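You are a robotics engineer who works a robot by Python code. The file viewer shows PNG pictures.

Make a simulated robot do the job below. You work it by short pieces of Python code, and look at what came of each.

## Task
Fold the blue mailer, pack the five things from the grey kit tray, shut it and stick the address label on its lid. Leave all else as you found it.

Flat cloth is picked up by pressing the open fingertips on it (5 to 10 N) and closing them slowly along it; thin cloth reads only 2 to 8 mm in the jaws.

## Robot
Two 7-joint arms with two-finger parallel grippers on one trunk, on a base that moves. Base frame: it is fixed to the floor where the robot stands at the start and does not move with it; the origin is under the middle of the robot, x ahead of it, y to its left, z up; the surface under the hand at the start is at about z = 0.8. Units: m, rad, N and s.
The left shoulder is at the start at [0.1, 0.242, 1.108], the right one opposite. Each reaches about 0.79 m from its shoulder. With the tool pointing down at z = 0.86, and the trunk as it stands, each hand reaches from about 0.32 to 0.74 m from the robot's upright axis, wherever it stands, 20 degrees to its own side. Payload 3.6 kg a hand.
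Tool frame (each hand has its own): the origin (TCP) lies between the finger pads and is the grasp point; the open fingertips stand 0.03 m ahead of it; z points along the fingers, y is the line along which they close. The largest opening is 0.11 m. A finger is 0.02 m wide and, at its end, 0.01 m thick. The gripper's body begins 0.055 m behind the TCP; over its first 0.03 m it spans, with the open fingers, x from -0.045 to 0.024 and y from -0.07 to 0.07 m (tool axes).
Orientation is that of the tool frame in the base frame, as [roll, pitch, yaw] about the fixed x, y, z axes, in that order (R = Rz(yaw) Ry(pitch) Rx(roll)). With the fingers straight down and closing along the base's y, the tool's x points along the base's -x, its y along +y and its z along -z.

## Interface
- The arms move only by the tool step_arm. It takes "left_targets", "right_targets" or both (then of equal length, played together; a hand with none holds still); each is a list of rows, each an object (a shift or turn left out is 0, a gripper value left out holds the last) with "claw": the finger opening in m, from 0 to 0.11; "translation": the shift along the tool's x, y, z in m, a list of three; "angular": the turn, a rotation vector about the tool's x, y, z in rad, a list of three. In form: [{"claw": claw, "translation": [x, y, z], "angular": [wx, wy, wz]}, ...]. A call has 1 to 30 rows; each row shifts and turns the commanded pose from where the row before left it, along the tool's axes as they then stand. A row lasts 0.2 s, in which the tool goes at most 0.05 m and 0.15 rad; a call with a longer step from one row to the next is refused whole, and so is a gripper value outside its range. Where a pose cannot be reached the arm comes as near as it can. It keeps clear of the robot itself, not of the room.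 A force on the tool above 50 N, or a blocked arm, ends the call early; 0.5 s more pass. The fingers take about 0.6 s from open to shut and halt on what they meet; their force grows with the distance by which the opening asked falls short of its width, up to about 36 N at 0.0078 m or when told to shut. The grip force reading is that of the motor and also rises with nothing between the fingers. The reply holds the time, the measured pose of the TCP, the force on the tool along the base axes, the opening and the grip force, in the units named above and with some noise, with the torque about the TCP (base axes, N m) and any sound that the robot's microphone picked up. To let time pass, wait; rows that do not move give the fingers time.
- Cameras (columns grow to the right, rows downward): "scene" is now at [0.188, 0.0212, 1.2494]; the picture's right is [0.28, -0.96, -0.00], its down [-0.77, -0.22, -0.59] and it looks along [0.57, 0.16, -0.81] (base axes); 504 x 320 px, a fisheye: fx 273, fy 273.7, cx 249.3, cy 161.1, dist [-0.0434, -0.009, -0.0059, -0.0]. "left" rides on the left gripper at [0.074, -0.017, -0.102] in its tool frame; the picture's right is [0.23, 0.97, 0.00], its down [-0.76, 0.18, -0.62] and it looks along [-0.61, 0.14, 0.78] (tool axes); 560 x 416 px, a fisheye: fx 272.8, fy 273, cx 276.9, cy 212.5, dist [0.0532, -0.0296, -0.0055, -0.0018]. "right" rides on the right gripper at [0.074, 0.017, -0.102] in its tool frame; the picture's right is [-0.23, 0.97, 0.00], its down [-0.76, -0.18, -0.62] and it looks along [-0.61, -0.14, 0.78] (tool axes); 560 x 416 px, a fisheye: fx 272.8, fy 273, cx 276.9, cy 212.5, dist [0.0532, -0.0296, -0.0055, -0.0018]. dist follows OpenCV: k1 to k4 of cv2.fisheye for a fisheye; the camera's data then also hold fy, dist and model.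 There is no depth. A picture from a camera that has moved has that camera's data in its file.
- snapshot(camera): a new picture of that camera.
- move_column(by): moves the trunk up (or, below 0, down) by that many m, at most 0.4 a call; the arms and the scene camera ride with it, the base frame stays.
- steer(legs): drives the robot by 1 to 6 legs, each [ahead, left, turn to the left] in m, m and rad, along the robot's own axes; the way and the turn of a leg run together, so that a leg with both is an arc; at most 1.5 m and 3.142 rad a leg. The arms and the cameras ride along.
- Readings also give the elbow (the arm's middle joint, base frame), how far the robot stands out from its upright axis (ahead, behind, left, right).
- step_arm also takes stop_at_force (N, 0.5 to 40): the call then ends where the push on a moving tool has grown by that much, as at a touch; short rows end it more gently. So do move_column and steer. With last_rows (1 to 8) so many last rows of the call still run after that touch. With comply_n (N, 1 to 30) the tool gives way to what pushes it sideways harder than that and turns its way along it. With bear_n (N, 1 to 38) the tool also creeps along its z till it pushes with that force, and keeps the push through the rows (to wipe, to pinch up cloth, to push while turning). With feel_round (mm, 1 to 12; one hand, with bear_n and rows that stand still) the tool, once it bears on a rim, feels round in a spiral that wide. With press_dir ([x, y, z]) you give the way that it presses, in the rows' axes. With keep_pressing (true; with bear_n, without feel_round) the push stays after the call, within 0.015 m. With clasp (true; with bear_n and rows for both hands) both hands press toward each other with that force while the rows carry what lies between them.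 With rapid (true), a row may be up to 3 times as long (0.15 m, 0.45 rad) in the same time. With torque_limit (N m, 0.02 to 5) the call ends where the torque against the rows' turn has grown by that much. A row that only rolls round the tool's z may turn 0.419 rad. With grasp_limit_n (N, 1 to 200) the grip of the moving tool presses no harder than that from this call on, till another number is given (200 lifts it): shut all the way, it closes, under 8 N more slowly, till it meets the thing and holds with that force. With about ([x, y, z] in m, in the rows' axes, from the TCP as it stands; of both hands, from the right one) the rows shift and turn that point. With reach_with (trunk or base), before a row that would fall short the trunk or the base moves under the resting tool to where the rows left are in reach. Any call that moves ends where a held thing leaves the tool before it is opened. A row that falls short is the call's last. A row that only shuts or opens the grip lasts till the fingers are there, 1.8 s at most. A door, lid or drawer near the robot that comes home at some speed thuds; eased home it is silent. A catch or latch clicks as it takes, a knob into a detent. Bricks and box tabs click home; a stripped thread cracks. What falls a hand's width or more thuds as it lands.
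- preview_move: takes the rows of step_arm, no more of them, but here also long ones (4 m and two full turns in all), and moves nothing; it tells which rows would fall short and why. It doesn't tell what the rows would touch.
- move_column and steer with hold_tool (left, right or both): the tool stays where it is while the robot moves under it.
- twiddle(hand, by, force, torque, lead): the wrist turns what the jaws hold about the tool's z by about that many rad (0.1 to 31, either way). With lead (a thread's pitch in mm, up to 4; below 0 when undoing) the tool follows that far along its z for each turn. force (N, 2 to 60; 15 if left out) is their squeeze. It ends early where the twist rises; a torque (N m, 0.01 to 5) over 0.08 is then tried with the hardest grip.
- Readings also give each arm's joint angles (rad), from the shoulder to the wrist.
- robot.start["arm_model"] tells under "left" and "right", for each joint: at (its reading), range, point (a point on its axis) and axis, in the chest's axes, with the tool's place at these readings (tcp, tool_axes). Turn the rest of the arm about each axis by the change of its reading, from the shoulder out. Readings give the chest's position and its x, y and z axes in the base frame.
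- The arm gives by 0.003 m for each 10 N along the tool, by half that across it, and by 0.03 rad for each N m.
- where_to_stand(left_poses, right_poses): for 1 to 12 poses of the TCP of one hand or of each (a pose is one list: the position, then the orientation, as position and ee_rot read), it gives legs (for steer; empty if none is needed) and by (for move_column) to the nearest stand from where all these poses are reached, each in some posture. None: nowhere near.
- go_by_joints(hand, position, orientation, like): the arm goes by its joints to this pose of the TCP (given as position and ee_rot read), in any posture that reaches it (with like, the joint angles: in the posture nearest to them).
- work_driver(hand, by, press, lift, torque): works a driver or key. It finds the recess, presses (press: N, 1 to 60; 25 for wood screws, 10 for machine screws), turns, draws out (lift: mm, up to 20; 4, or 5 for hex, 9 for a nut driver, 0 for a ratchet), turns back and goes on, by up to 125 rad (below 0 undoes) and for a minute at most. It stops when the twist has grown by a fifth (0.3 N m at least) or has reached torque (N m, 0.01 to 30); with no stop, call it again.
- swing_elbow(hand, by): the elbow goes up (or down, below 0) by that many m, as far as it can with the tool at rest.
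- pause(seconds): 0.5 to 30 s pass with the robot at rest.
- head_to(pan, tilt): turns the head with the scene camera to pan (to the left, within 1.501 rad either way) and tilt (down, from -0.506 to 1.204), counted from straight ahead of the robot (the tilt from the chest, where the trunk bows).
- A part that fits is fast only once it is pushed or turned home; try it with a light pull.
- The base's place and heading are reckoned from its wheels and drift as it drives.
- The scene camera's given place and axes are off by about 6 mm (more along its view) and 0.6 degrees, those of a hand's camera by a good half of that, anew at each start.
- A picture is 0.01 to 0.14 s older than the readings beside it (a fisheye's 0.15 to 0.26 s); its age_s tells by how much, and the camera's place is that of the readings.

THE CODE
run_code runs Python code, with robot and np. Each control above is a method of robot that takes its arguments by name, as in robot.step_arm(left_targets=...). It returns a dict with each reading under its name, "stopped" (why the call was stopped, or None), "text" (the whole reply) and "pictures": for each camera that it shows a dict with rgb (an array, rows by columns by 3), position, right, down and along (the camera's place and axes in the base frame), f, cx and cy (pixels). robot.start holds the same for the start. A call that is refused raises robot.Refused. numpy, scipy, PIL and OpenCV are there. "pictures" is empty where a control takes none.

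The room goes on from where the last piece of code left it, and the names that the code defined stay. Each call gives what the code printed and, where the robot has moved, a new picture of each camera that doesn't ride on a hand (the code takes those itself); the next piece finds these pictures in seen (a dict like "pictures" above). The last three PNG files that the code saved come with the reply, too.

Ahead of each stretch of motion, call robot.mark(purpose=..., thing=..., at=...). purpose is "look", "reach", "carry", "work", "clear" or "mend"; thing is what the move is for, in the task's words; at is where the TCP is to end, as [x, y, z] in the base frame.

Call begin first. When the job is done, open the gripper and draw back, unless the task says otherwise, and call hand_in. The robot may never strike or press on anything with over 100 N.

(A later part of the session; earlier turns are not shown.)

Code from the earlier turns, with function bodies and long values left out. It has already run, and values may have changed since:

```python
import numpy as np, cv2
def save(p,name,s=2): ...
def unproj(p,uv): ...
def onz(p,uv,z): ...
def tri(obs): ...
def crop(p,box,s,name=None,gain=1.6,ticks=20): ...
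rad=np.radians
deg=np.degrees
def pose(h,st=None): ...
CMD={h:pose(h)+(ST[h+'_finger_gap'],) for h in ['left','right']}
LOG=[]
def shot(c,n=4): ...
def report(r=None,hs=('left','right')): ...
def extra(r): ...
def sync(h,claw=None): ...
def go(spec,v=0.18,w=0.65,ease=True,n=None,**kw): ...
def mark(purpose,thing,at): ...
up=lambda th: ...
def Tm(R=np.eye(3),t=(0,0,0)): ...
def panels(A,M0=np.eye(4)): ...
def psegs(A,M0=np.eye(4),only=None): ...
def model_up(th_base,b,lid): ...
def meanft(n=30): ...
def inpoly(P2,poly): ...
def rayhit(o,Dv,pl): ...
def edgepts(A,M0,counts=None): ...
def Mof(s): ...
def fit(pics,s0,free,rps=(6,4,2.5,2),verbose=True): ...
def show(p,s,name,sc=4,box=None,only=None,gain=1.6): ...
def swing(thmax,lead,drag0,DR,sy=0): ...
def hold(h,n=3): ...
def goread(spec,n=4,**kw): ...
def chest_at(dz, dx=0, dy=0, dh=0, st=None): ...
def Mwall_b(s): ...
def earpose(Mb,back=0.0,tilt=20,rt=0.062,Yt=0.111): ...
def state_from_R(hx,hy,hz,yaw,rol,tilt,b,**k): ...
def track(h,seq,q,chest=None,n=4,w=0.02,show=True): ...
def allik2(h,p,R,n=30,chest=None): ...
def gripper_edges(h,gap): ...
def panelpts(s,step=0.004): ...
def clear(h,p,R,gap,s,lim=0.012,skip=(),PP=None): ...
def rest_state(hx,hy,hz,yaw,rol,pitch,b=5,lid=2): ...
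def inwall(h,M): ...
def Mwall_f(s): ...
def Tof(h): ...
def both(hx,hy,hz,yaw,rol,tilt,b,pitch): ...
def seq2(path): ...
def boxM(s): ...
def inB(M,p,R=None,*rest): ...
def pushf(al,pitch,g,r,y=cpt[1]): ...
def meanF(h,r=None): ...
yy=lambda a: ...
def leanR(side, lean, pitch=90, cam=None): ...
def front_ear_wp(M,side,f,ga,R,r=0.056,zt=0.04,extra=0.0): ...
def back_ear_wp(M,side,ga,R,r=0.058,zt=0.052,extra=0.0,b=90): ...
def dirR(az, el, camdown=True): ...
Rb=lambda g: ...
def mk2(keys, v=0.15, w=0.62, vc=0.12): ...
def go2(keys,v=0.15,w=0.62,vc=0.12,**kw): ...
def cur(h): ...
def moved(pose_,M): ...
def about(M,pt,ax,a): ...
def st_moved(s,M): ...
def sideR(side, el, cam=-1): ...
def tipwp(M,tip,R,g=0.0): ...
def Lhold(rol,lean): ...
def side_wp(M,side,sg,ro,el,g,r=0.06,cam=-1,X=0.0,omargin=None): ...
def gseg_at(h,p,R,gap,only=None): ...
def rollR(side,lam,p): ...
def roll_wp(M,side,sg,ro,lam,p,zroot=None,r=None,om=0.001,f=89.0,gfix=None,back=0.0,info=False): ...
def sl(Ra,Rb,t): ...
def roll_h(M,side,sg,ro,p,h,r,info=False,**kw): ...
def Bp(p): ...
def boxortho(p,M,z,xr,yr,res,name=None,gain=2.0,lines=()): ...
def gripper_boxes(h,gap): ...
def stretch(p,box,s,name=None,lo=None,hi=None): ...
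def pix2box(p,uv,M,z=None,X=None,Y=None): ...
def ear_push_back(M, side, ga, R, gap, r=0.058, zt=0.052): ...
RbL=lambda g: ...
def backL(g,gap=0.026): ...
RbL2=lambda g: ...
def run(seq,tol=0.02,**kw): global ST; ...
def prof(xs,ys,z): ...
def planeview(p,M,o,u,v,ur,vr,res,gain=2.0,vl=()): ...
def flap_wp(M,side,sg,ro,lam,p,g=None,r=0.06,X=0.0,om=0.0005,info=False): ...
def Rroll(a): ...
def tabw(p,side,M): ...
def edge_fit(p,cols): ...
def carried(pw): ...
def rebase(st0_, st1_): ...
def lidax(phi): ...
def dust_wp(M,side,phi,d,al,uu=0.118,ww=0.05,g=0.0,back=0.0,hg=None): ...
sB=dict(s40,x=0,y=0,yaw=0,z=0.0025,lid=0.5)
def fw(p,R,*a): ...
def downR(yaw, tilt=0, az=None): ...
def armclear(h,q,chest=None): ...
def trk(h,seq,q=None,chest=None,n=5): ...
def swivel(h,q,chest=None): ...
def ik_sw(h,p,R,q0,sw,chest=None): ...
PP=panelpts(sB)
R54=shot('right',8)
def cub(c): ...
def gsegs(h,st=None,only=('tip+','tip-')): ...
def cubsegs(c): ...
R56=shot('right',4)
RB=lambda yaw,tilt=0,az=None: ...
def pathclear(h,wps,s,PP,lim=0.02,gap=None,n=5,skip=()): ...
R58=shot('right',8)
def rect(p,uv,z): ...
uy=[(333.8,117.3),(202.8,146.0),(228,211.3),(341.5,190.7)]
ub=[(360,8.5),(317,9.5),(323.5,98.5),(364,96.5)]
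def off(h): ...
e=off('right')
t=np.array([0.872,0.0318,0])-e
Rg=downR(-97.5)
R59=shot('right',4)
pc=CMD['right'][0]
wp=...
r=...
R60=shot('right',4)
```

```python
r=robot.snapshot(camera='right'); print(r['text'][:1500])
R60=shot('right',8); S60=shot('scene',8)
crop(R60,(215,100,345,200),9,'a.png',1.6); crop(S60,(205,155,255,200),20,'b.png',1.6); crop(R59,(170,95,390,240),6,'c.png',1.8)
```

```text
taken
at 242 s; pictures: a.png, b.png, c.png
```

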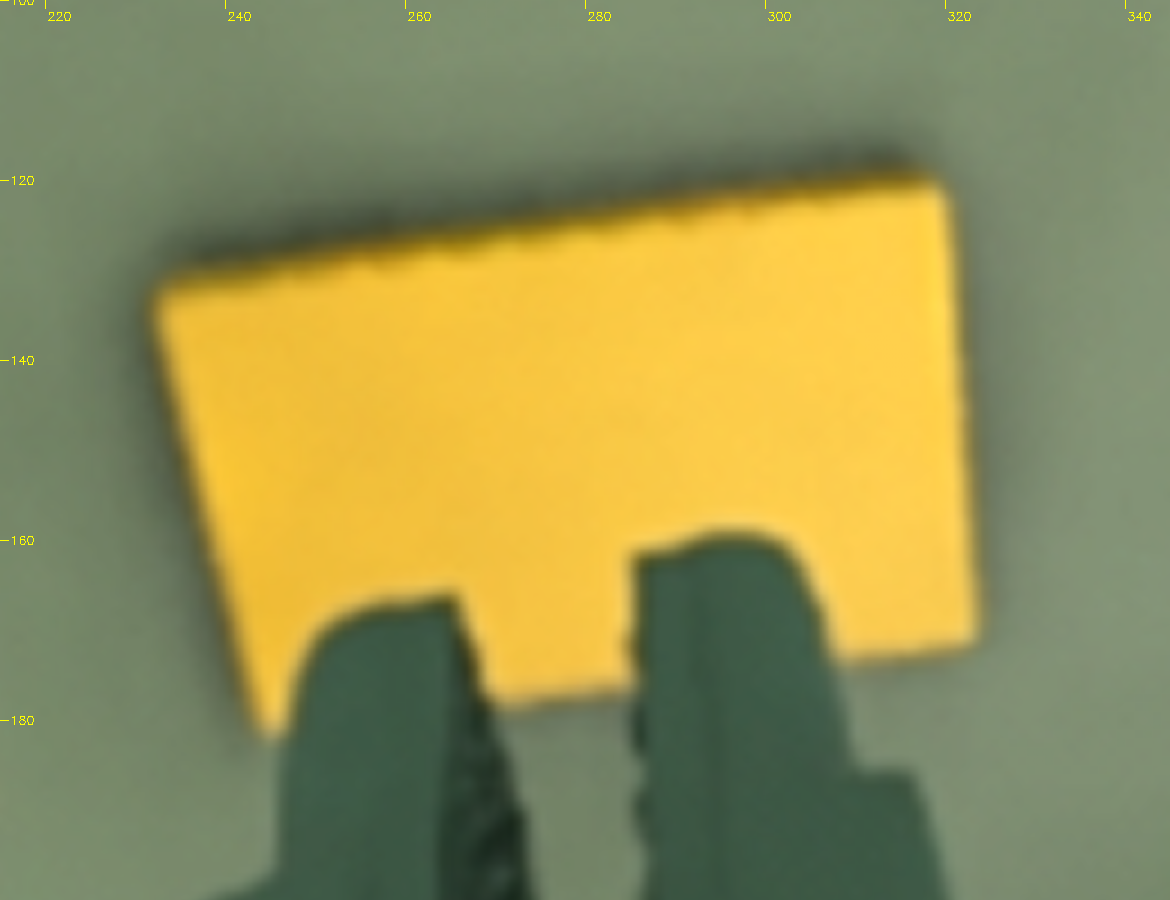

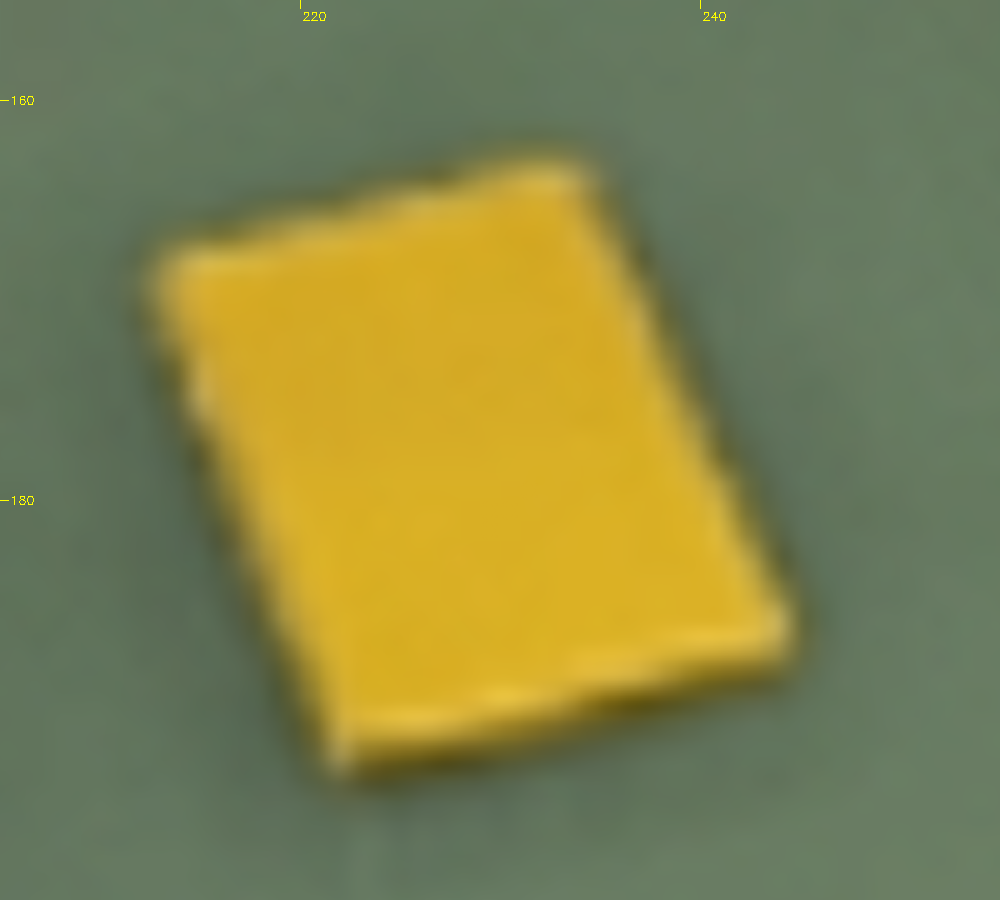

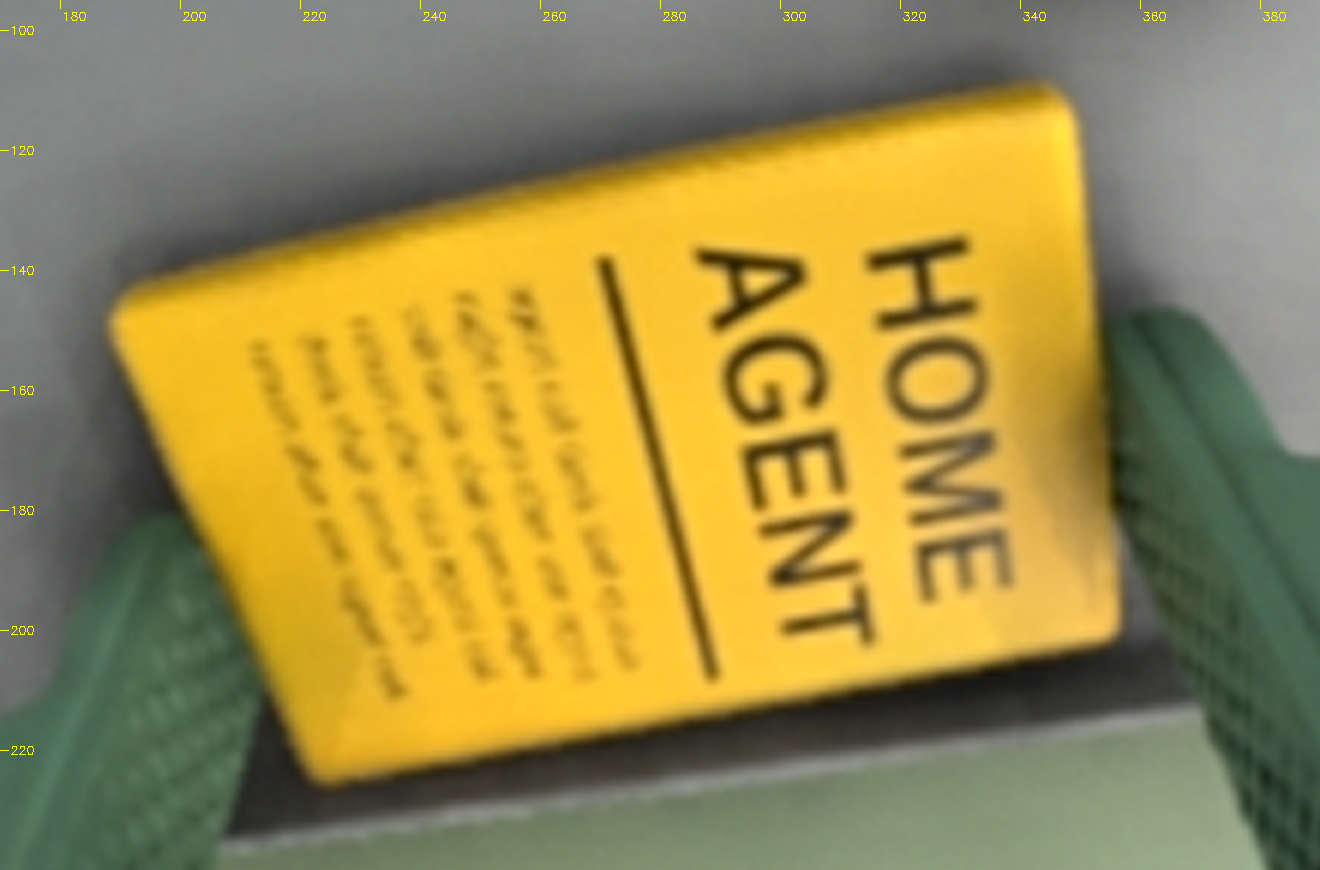

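```python
uy2=[(320.5,120.2),(231.8,132.6),(244.0,182.8),(324.0,171.5)]
for z in [0.802,0.805,0.808]: cy2=rect(R60,uy2,z)
rect(S60,[(245.3,187.3),(233.8,162.3),(212.3,168.3),(221.5,192.6)],0.805)
# depth of the card's top in the failed grip (tool frame), from its apparent length
cam=np.array([0.0769,0.015,-0.1006]); A=np.array([[-0.2247,0.9744,-0.0034],[0,0,0],[-0.6053,-0.1369,0.7841]]); A[1]=np.cross(A[2],A[0])
def intool(p,uv,z):
    d=unproj(p,uv)@np.stack([p['right'],p['down'],p['along']],1)@A; return cam+d*((z-cam[2])/d[:,2])[:,None]
for z in [0.022,0.024,0.026,0.028]:
    P=intool(R59,[(351.5,135),(356,190),(195,166),(216,212)],z); print('card',z,P[:,1], round(P[:2,1].mean()-P[2:,1].mean(),4))
    P=intool(R56,[(371.5,130),(373.5,190),(175,175),(200,222)],z); print('booklet',z,P[:,1], round(P[:2,1].mean()-P[2:,1].mean(),4))
```

```text
0.802 c [0.7318 0.3468 0.802 ] e1 0.0848 6.1 e2 0.0567 95.3
0.805 c [0.7317 0.3453 0.805 ] e1 0.0838 6.1 e2 0.0561 95.3
0.808 c [0.7317 0.3439 0.808 ] e1 0.0827 6.1 e2 0.0554 95.3
0.805 c [0.7336 0.3422 0.805 ] e1 0.0837 5.7 e2 0.0569 94.9
card 0.022 [ 0.0397  0.0397 -0.041  -0.0407] 0.0805
booklet 0.022 [ 0.05    0.0497 -0.054  -0.0532] 0.1035
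card 0.024 [ 0.0401  0.0401 -0.0419 -0.0416] 0.0818
booklet 0.024 [ 0.0506  0.0503 -0.0552 -0.0543] 0.1052
card 0.026 [ 0.0405  0.0405 -0.0428 -0.0425] 0.0832
booklet 0.026 [ 0.0511  0.0509 -0.0563 -0.0554] 0.1069
card 0.028 [ 0.0409  0.0409 -0.0437 -0.0434] 0.0845
booklet 0.028 [ 0.0517  0.0514 -0.0574 -0.0565] 0.1085
at 242 s; pictures: none, as the robot has not moved
```

```python
robot.mark(purpose='mend',thing='yellow card',at=[0.732,0.3445,0.830])
CMD['right']=(CMD['right'][0],CMD['right'][1],0.01)
Rg=downR(-84.3)
r=go({'right':[fw((0.7315,0.337,0.885),Rg,0.10),fw((0.732,0.3445,0.846),Rg,0.10,0.12)]},v=0.16)
R61=shot('right',4)
r=go({'right':[fw((0.732,0.3445,0.824),Rg,0.10)]},v=0.04,stop_at_force=4)
print(pose('right')[0]); R62=shot('right',6)
crop(R62,(150,80,420,260),5,'a.png',1.6)
```

```text
preview 6 rows: every row is in reach
  >> right joints allow a turn about the tool's z of: [2.967, -3.142] | stops so far: 2, the hardest at 53 N
right: B[-0.0032 -0.2908  0.0466] z[ 0.0053 -0.0019 -1.    ] err[ 0.0006  0.0005 -0.0002] F[0.8942 0.0191 0.3   ] T[ 0.    0.   -0.01] gap 0.1005 gf 0.0 q[1.408, 0.929, -1.403, 1.689, 1.892, -1.777, 0.11]
preview 4 rows: every row is in reach
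  >> right joints allow a turn about the tool's z of: [2.967, -3.142] | stops so far: 2, the hardest at 53 N | stopped in row 4 (right hand): the force on the tool changed by as much as was asked; the commanded pose now lies on the row's line, as far along as the tool got
STOPPED stopped in row 4 (right hand): the force on the tool changed by as much as was asked; the commanded pose now lies on the row's line, as far along as the tool got
right: B[-0.0018 -0.2912  0.0316] z[ 0.0053 -0.0019 -1.    ] err[0. 0. 0.] F[-0.2759  0.3519  0.6   ] T[0.0266 0.0095 0.01  ] gap 0.1005 gf 0.0 q[1.377, 0.918, -1.403, 1.669, 1.855, -1.744, 0.087]
[0.7337 0.3454 0.8308]
at 245 s; pictures: scene, a.png
```

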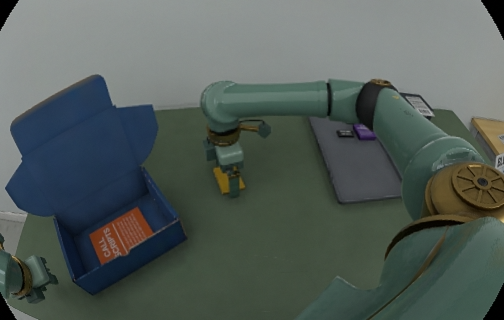

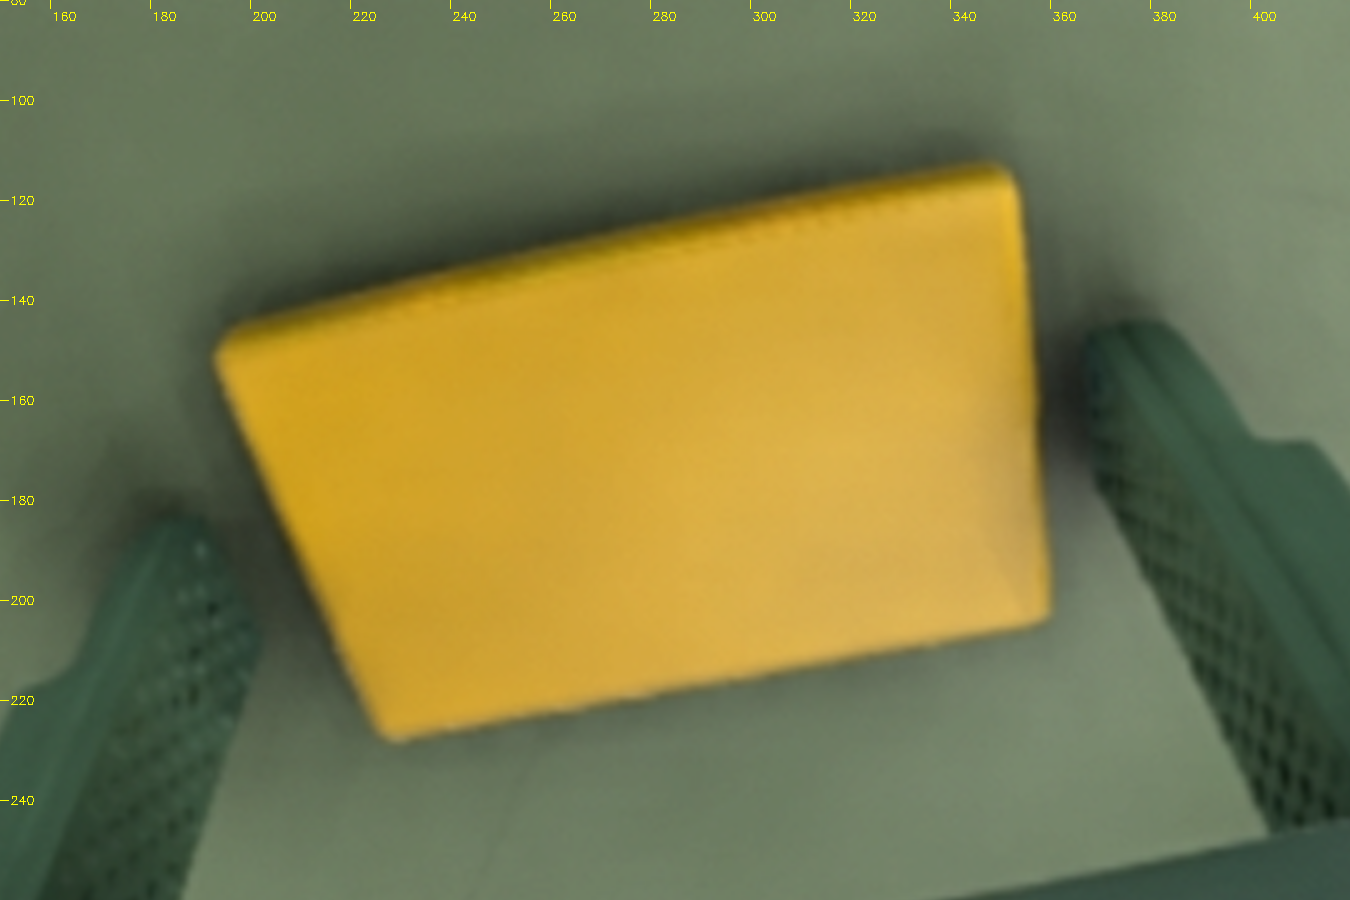

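```python
r=robot.step_arm(right_targets=[dict(claw=0.1005),dict(claw=0.1005),dict(claw=0.0)],bear_n=4,grasp_limit_n=12); ST=r; LOG.append(r['text']); extra(r); sync('right',0.0); report(hs=['right']); print(pose('right')[0])
R63=shot('right',6); crop(R63,(150,80,420,260),5,'a.png',1.6)
```

```text
>> right joints allow a turn about the tool's z of: [2.967, -3.142] | stops so far: 2, the hardest at 53 N
right: B[-0.0019 -0.2907  0.0311] z[-0.0011 -0.0049 -1.    ] err[0. 0. 0.] F[-0.7515 -0.4187  4.4   ] T[0.1431 0.2088 0.    ] gap 0.0835 gf 10.4 q[1.377, 0.915, -1.405, 1.663, 1.861, -1.749, 0.086]
[0.7335 0.3458 0.8303]
at 247 s; pictures: scene, a.png
```

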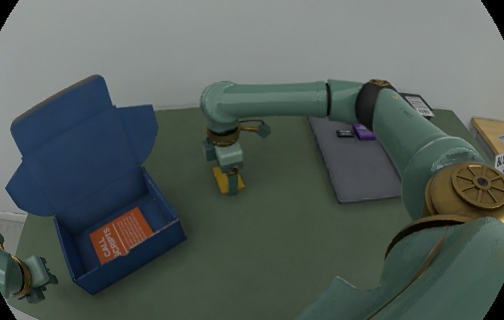

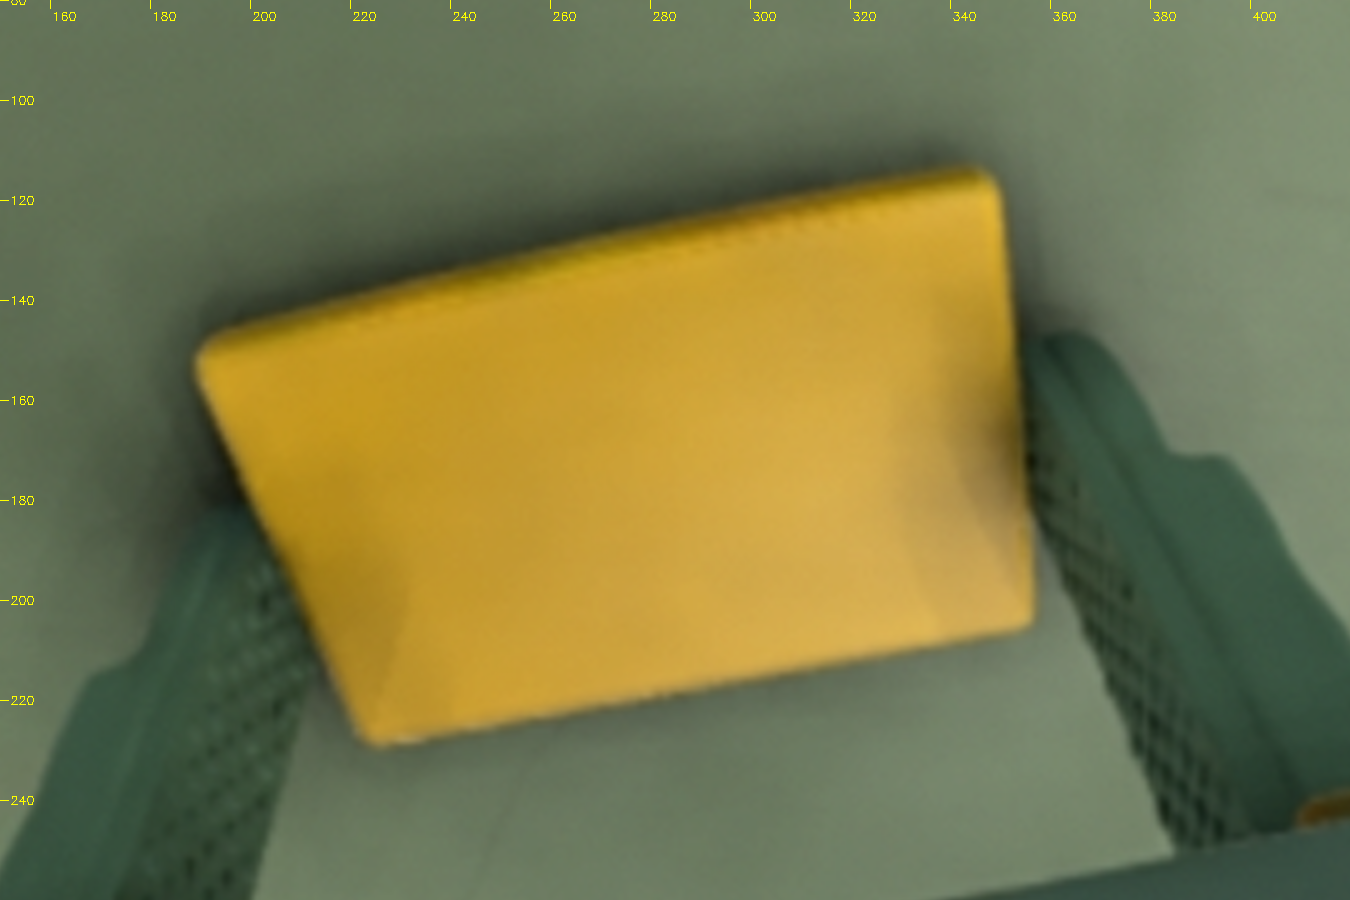

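```python
pc,Rc,_=CMD['right']
r=go({'right':[fw(pc+[0,0,0.016],Rc,0.0)]},v=0.05)
R64=shot('right',3)
r=robot.pause(seconds=1.0); ST=r; extra(r); report(hs=['right'])
R65=shot('right',3)
def ymask(p):
    im=p['rgb'].astype(float); m=np.clip(((im[...,0]-im[...,2])/(im.mean(2)+10)-0.4)/0.4,0,1); m[:80]=0; m[250:]=0; m[:,:150]=0; m[:,400:]=0
    v,u=np.indices(m.shape); A_=m.sum(); return round(A_),round((m*u).sum()/A_,2),round((m*v).sum()/A_,2)
for p in [R59,R62,R63,R64,R65]: print(ymask(p))
crop(R65,(150,80,420,260),5,'a.png',1.6)
```

```text
preview 2 rows: every row is in reach
  >> right joints allow a turn about the tool's z of: [2.967, -3.142] | stops so far: 2, the hardest at 53 N
right: B[-0.0021 -0.2905  0.0442] z[ 0.0045 -0.0069 -1.    ] err[-0.0002  0.0002 -0.0029] F[-0.2948 -0.8562 -0.8   ] T[ 0.0095 -0.0266 -0.02  ] gap 0.0834 gf 10.1 q[1.405, 0.927, -1.401, 1.684, 1.892, -1.782, 0.108]
  >> stops so far: 2, the hardest at 53 N
right: B[-0.002  -0.2906  0.0441] z[ 0.0045 -0.0069 -1.    ] err[-0.0002  0.0001 -0.003 ] F[ 0.0952 -0.2664 -0.3   ] T[0.04   0.0143 0.01  ] gap 0.0834 gf 10.1 q[1.405, 0.925, -1.401, 1.684, 1.892, -1.782, 0.108]
(13943, np.float64(277.88), np.float64(167.84))
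(13701, np.float64(281.85), np.float64(169.75))
(13680, np.float64(278.05), np.float64(170.73))
(13743, np.float64(278.14), np.float64(170.56))
(13731, np.float64(278.17), np.float64(170.57))
at 249 s; pictures: scene, a.png
```

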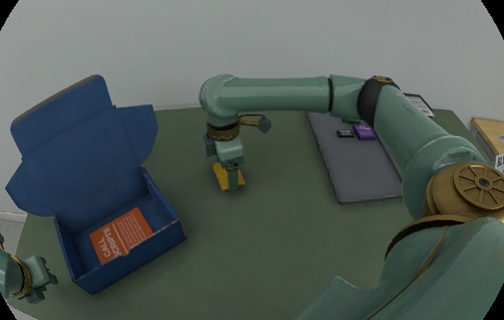

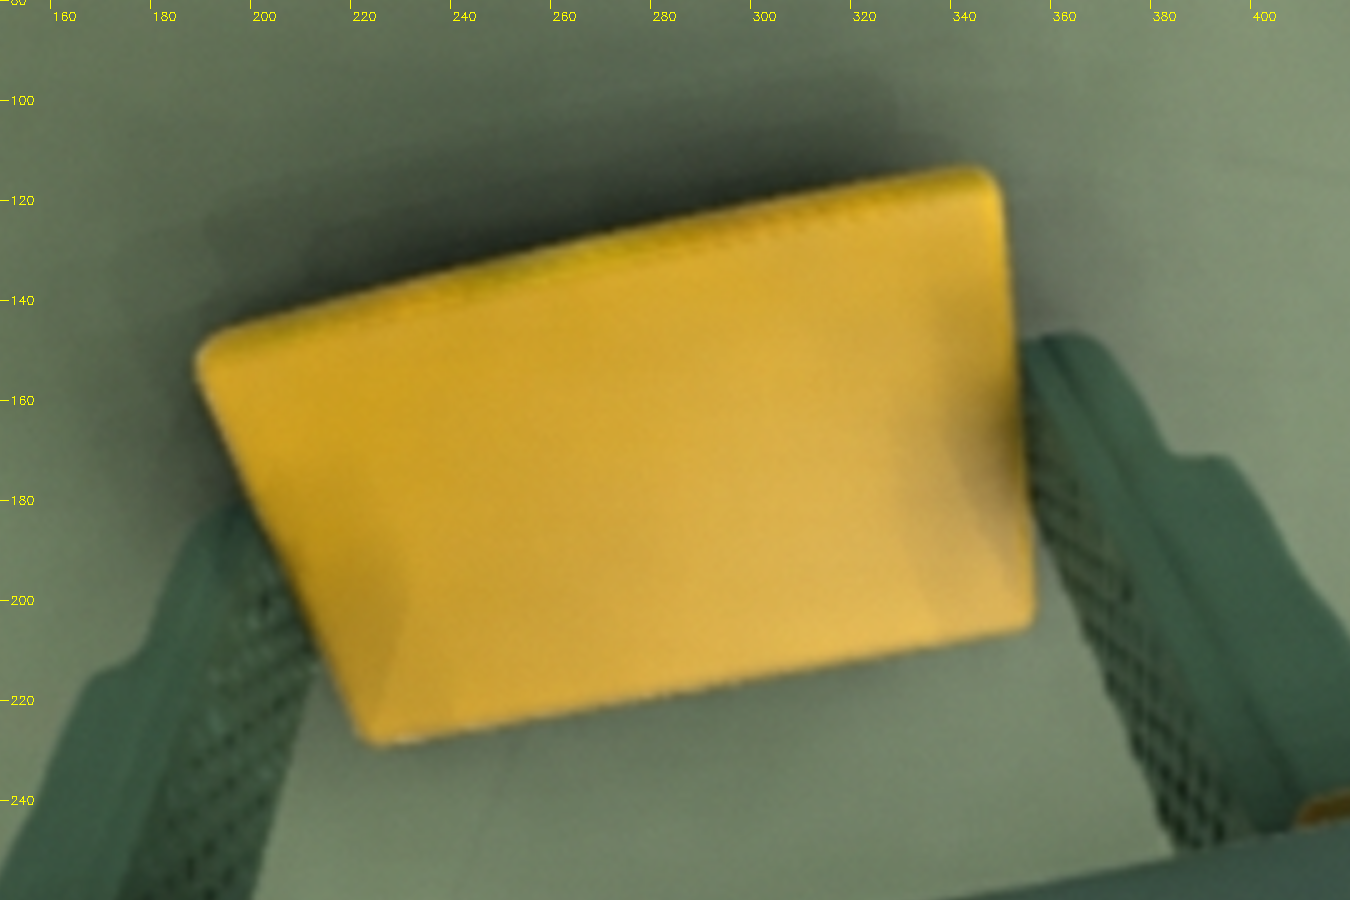

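```python
mark('carry','yellow card',(0.002,0.038,0.044))
wp=[((-0.006,-0.262,0.085),RB(-104),0.0),((-0.01,-0.215,0.122),RB(-99),0.0),((-0.01,-0.16,0.135),RB(-95),0.0),((-0.006,-0.06,0.134),RB(-91),0.0),((0.0,0.01,0.115),RB(-90),0.0),((0.002,0.035,0.085),RB(-90),0.0),((0.002,0.038,0.06),RB(-90),0.0,0.08)]
w_=pathclear('right',wp,sB,PP,0.02,0.084)
r=go({'right':wp},v=0.12)
if not r['stopped'] and r['right_finger_gap']>0.075:
    r=go({'right':[((0.002,0.038,0.039),RB(-90),0.0)]},v=0.04,stop_at_force=2.5)
R66=shot('right',4); save(R66,'a.png',2)
```

```text
right near: {('tip+', 'sR'): 0.0183, ('tip+', 'rR'): 0.018, ('tip-', 'sR'): 0.018, ('tip-', 'ebR'): 0.02, ('tip-', 'rR'): 0.018}
preview 19 rows: every row is in reach
  >> right joints allow a turn about the tool's z of: [3.316, -3.316] | stops so far: 2, the hardest at 53 N
right: B[0.003  0.0387 0.0598] z[ 0.0016  0.002  -1.    ] err[ 0.001   0.0007 -0.0002] F[0.9798 0.1999 0.2   ] T[-0.0086 -0.0181 -0.01  ] gap 0.0834 gf 10.6 q[1.529, 0.044, -1.511, 1.22, 1.922, -1.857, 0.223]
preview 4 rows: every row is in reach
  >> right joints allow a turn about the tool's z of: [3.316, -3.142] | stops so far: 2, the hardest at 53 N | stopped in row 4 (right hand): the force on the tool changed by as much as was asked; the commanded pose now lies on the row's line, as far along as the tool got
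STOPPED stopped in row 4 (right hand): the force on the tool changed by as much as was asked; the commanded pose now lies on the row's line, as far along as the tool got
right: B[0.0032 0.0396 0.0421] z[-0.0004  0.001  -1.    ] err[0. 0. 0.] F[ 0.6802 -0.4328 -1.8   ] T[0.0262 0.0319 0.    ] gap 0.0834 gf 10.7 q[1.494, 0.033, -1.517, 1.192, 1.878, -1.826, 0.194]
at 255 s; pictures: scene, a.png
```

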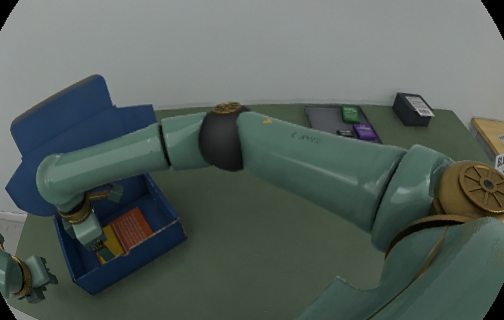

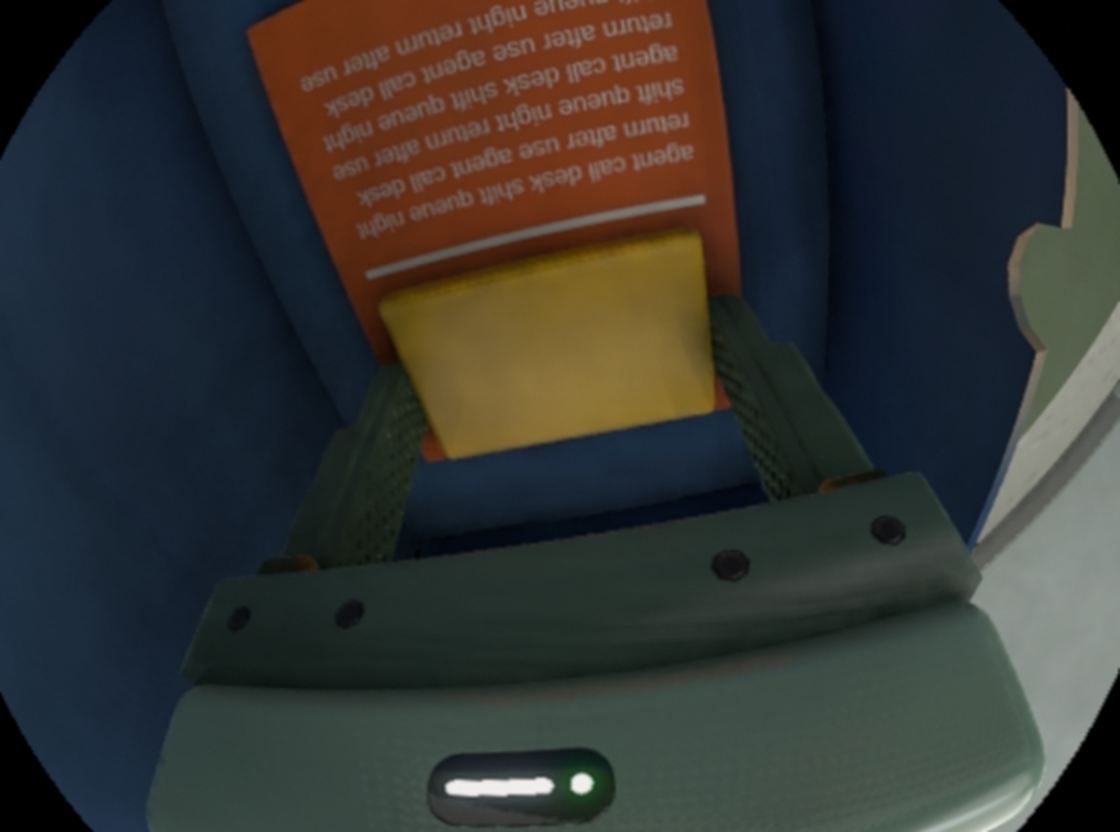

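```python
mark('clear','yellow card',(0,0.03,0.13))
r=run({'right':[(CMD['right'][0]+[0,0,0.0005],CMD['right'][1],0.096)]}); report(hs=['right'])
gc=np.array([0.8895,-0.090]); gy=-24.8; Rg=downR(gy-180,22,gy); tg=np.r_[gc-0.007*np.array([np.cos(rad(gy)),np.sin(rad(gy))]),0.8386]
robot.mark(purpose='reach',thing='green box',at=[float(v) for v in tg])
wp=[((0.002,0.037,0.08),RB(-90),0.096,0.12),((-0.002,0.02,0.125),RB(-94),0.09),((-0.015,-0.04,0.145),RB(-108),0.085),((-0.025,-0.15,0.15),RB(-130),0.08),fw((0.72,0.32,0.945),downR(-132),0.078),fw((0.80,0.13,0.93),downR(-170,10,gy),0.076),fw(tg-0.085*Rg[:,2]+[0,0.03,0],downR(-198,20,gy),0.076),fw(tg-0.052*Rg[:,2],Rg,0.076)]
w_=pathclear('right',wp[1:5],sB,PP,0.02); o=trk('right',wp[3:]+[fw(tg,Rg)])
r=go({'right':wp},v=0.2,w=0.68); print(ST['right_elbow'])
R67=shot('right',8); S67=shot('scene',6); save(R67,'a.png',2)
```

```text
>> right joints allow a turn about the tool's z of: [3.316, -3.142] | stops so far: 2, the hardest at 53 N
right: B[0.0026 0.0393 0.0422] z[-0.0016  0.001  -1.    ] err[-0.0006 -0.0003 -0.0004] F[ 0.   0.  -0.1] T[-0.0176 -0.0138  0.03  ] gap 0.0961 gf 0.1 q[1.496, 0.035, -1.517, 1.197, 1.88, -1.827, 0.197]
right near: {}
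   [ 1.79  0.66 -1.59  1.81  2.19 -1.89  0.91] err 0.0 elbow [0.637 0.174 1.143] d 0.418 sheet 0.333
   [ 1.8   1.05 -1.62  1.83  2.18 -1.88  1.01] err 0.0 elbow [0.601 0.056 1.142] d 0.412 sheet 0.267
   [ 1.76  1.39 -1.63  1.65  1.93 -1.73  1.11] err 0.0 elbow [ 0.537 -0.027  1.135] d 0.45 sheet 0.179
   [ 1.7   1.5  -1.65  1.25  1.78 -1.38  0.98] err 0.0 elbow [ 0.51  -0.049  1.132] d 0.521 sheet 0.145
   [ 1.63  1.46 -1.69  1.09  1.79 -1.19  0.92] err 0.0 elbow [ 0.518 -0.042  1.126] d 0.544 sheet 0.152
   [ 1.5   1.33 -1.72  0.84  1.89 -1.02  0.75] err 0.0 elbow [ 0.547 -0.015  1.106] d 0.572 sheet 0.186
preview 24 rows: every row is in reach
  >> right joints allow a turn about the tool's z of: [2.094, -3.84] | stops so far: 2, the hardest at 53 N
right: B[-0.0633 -0.7344  0.0883] z[ 0.2467 -0.2845 -0.9264] err[ 0.0011 -0.0034  0.0007] F[ 0.4899  0.0999 -0.5   ] T[-0.0133 -0.0048 -0.01  ] gap 0.0772 gf 0.0 q[1.518, 1.459, -1.56, 1.061, 1.785, -1.192, 0.899]
[0.5193, -0.0392, 1.1227]
at 261 s; pictures: scene, a.png
```

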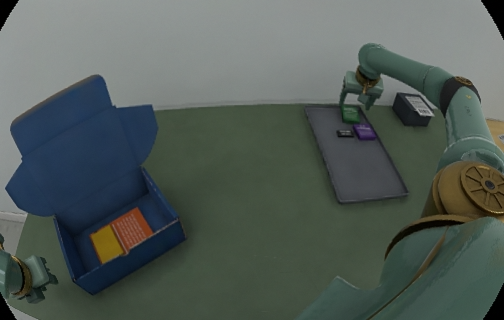

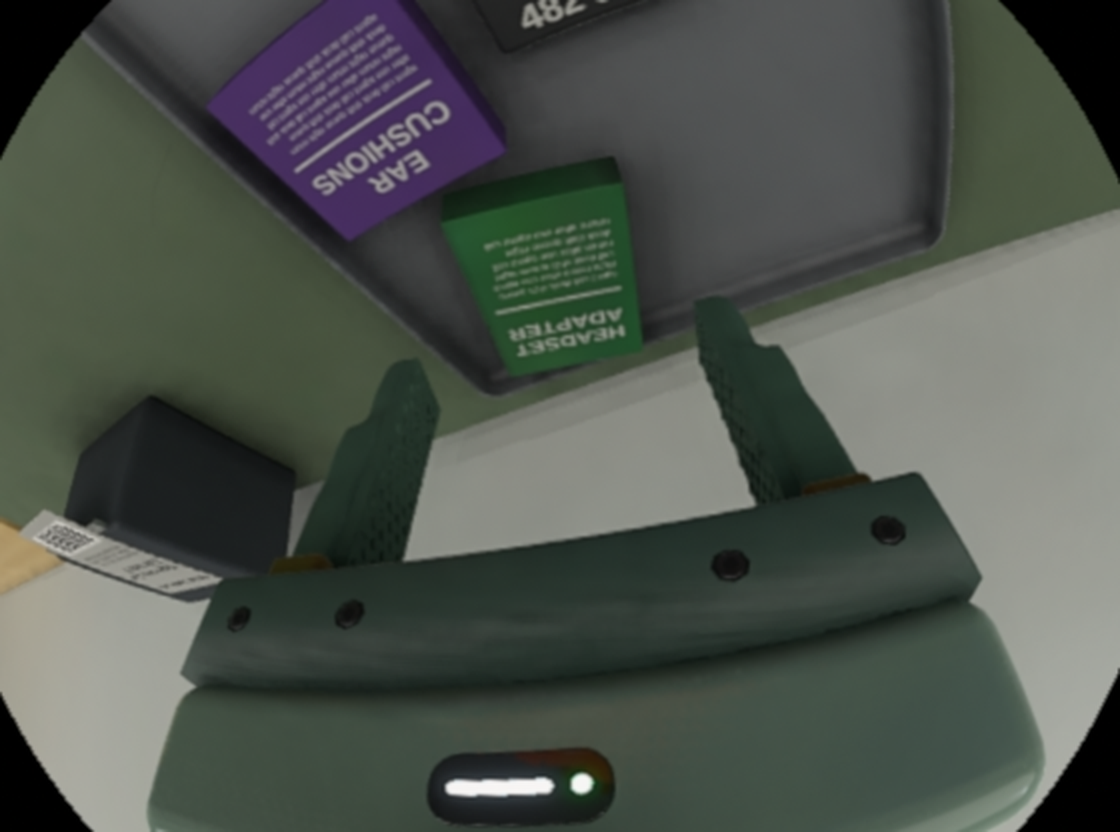

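```python
ug=[(311,90),(221,110.5),(254,187.5),(321,175)]
for z in [0.82,0.825,0.83]: rect(R67,ug,z)
print(onz(R67,[(307,78),(221.5,98.5)],0.804))
for z in [0.82,0.825,0.83]: print(z,onz(R67,[(252,76.5),(175,120),(104,54)],z))
print(onz(R67,[(252,64)],0.804))
print('rim',onz(R67,[(246,197),(175,137),(110,78)],0.815))
crop(R67,(90,0,350,210),5,'a.png',1.7); crop(R67,(0,190,160,310),8,'b.png',1.7)
```

```text
0.82 c [ 0.8925 -0.0928  0.82  ] e1 0.0549 -115.5 e2 0.083 -26.1
0.825 c [ 0.888  -0.0901  0.825 ] e1 0.0528 -115.5 e2 0.0799 -26.1
0.83 c [ 0.8835 -0.0874  0.83  ] e1 0.0507 -115.5 e2 0.0767 -26.1
[[ 0.8685 -0.0508  0.804 ]
 [ 0.8454 -0.1012  0.804 ]]
0.82 [[ 0.8382 -0.0701  0.82  ]
 [ 0.8287 -0.1243  0.82  ]
 [ 0.7702 -0.1137  0.82  ]]
0.825 [[ 0.8358 -0.0682  0.825 ]
 [ 0.8266 -0.1204  0.825 ]
 [ 0.7703 -0.1102  0.825 ]]
0.83 [[ 0.8334 -0.0664  0.83  ]
 [ 0.8246 -0.1165  0.83  ]
 [ 0.7705 -0.1066  0.83  ]]
[[ 0.8393 -0.0704  0.804 ]]
rim [[ 0.9291 -0.1553  0.815 ]
 [ 0.84   -0.1404  0.815 ]
 [ 0.7813 -0.1287  0.815 ]]
at 261 s; pictures: a.png, b.png
```

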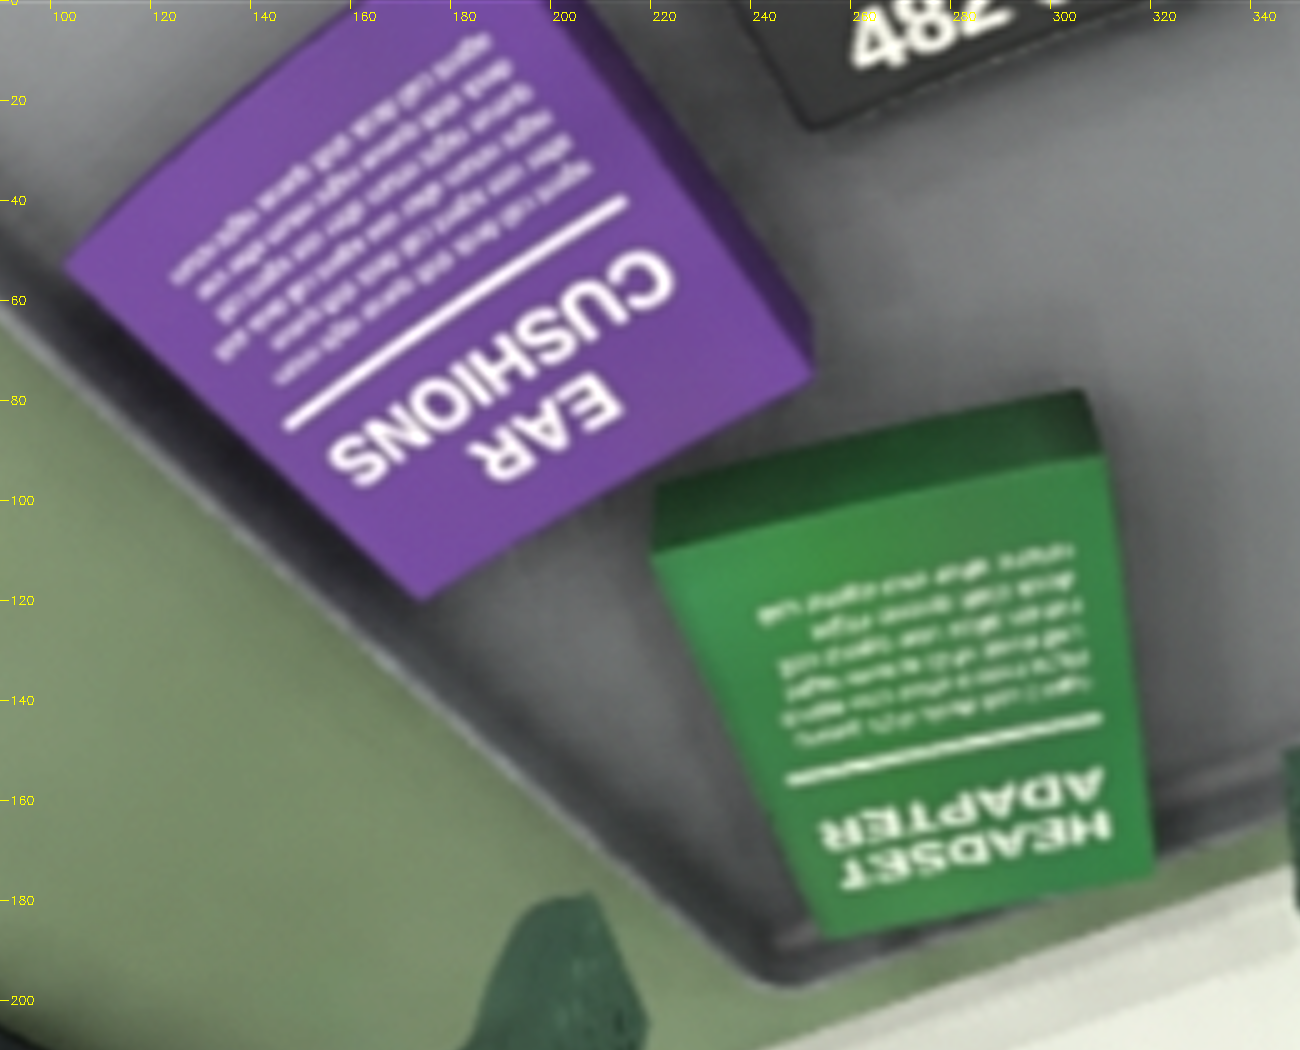

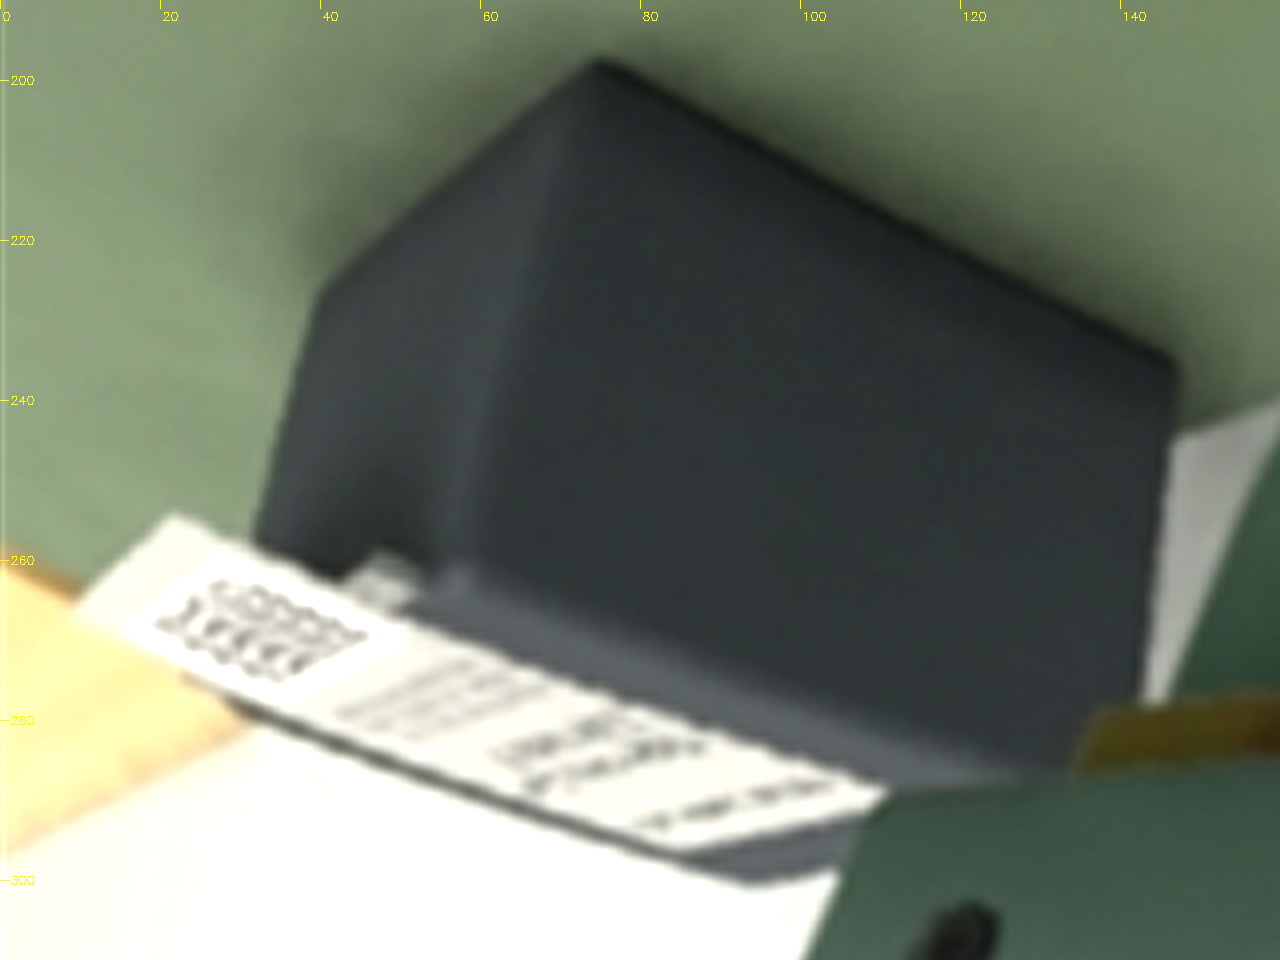

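```python
gc=np.array([0.8915,-0.0923]); gy=-25.8; Rg=downR(gy-180,22,gy); tg=np.r_[gc-0.010*np.array([np.cos(rad(gy)),np.sin(rad(gy))]),0.8378]; tc=tg-0.5*off('right')
r=go({'right':[fw(tc-0.03*Rg[:,2],Rg,0.07),fw(tc,Rg,0.07)]},v=0.07)
print(pose('right')[0],tg)
if not r['stopped'] and np.linalg.norm(r['right_wrist_force'])<3.5:
    r=run({'right':[CMD['right'][:2]+(0.0,)]},grasp_limit_n=20); report(hs=['right'])
R68=shot('right',4); save(R68,'a.png',2)
```

```text
preview 5 rows: every row is in reach
  >> right joints allow a turn about the tool's z of: [2.269, -3.665] | stops so far: 2, the hardest at 53 N
right: B[-0.053  -0.7465  0.0365] z[ 0.2424 -0.2881 -0.9264] err[ 0.0003 -0.0017 -0.0018] F[-0.214  -0.4519 -0.4   ] T[-0.0081 -0.0404  0.    ] gap 0.0701 gf 0.1 q[1.485, 1.33, -1.712, 0.846, 1.892, -1.012, 0.757]
[ 0.8823 -0.088   0.8357] [ 0.8825 -0.0879  0.8378]
  >> right joints allow a turn about the tool's z of: [2.269, -3.665] | stops so far: 2, the hardest at 53 N
right: B[-0.0529 -0.7462  0.0363] z[ 0.2416 -0.2901 -0.926 ] err[ 0.0005 -0.0014 -0.002 ] F[-0.4615  0.6611 -0.3   ] T[ 0.0048 -0.0133  0.04  ] gap 0.0554 gf 17.0 q[1.485, 1.328, -1.712, 0.845, 1.888, -1.016, 0.768]
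at 263 s; pictures: scene, a.png
```

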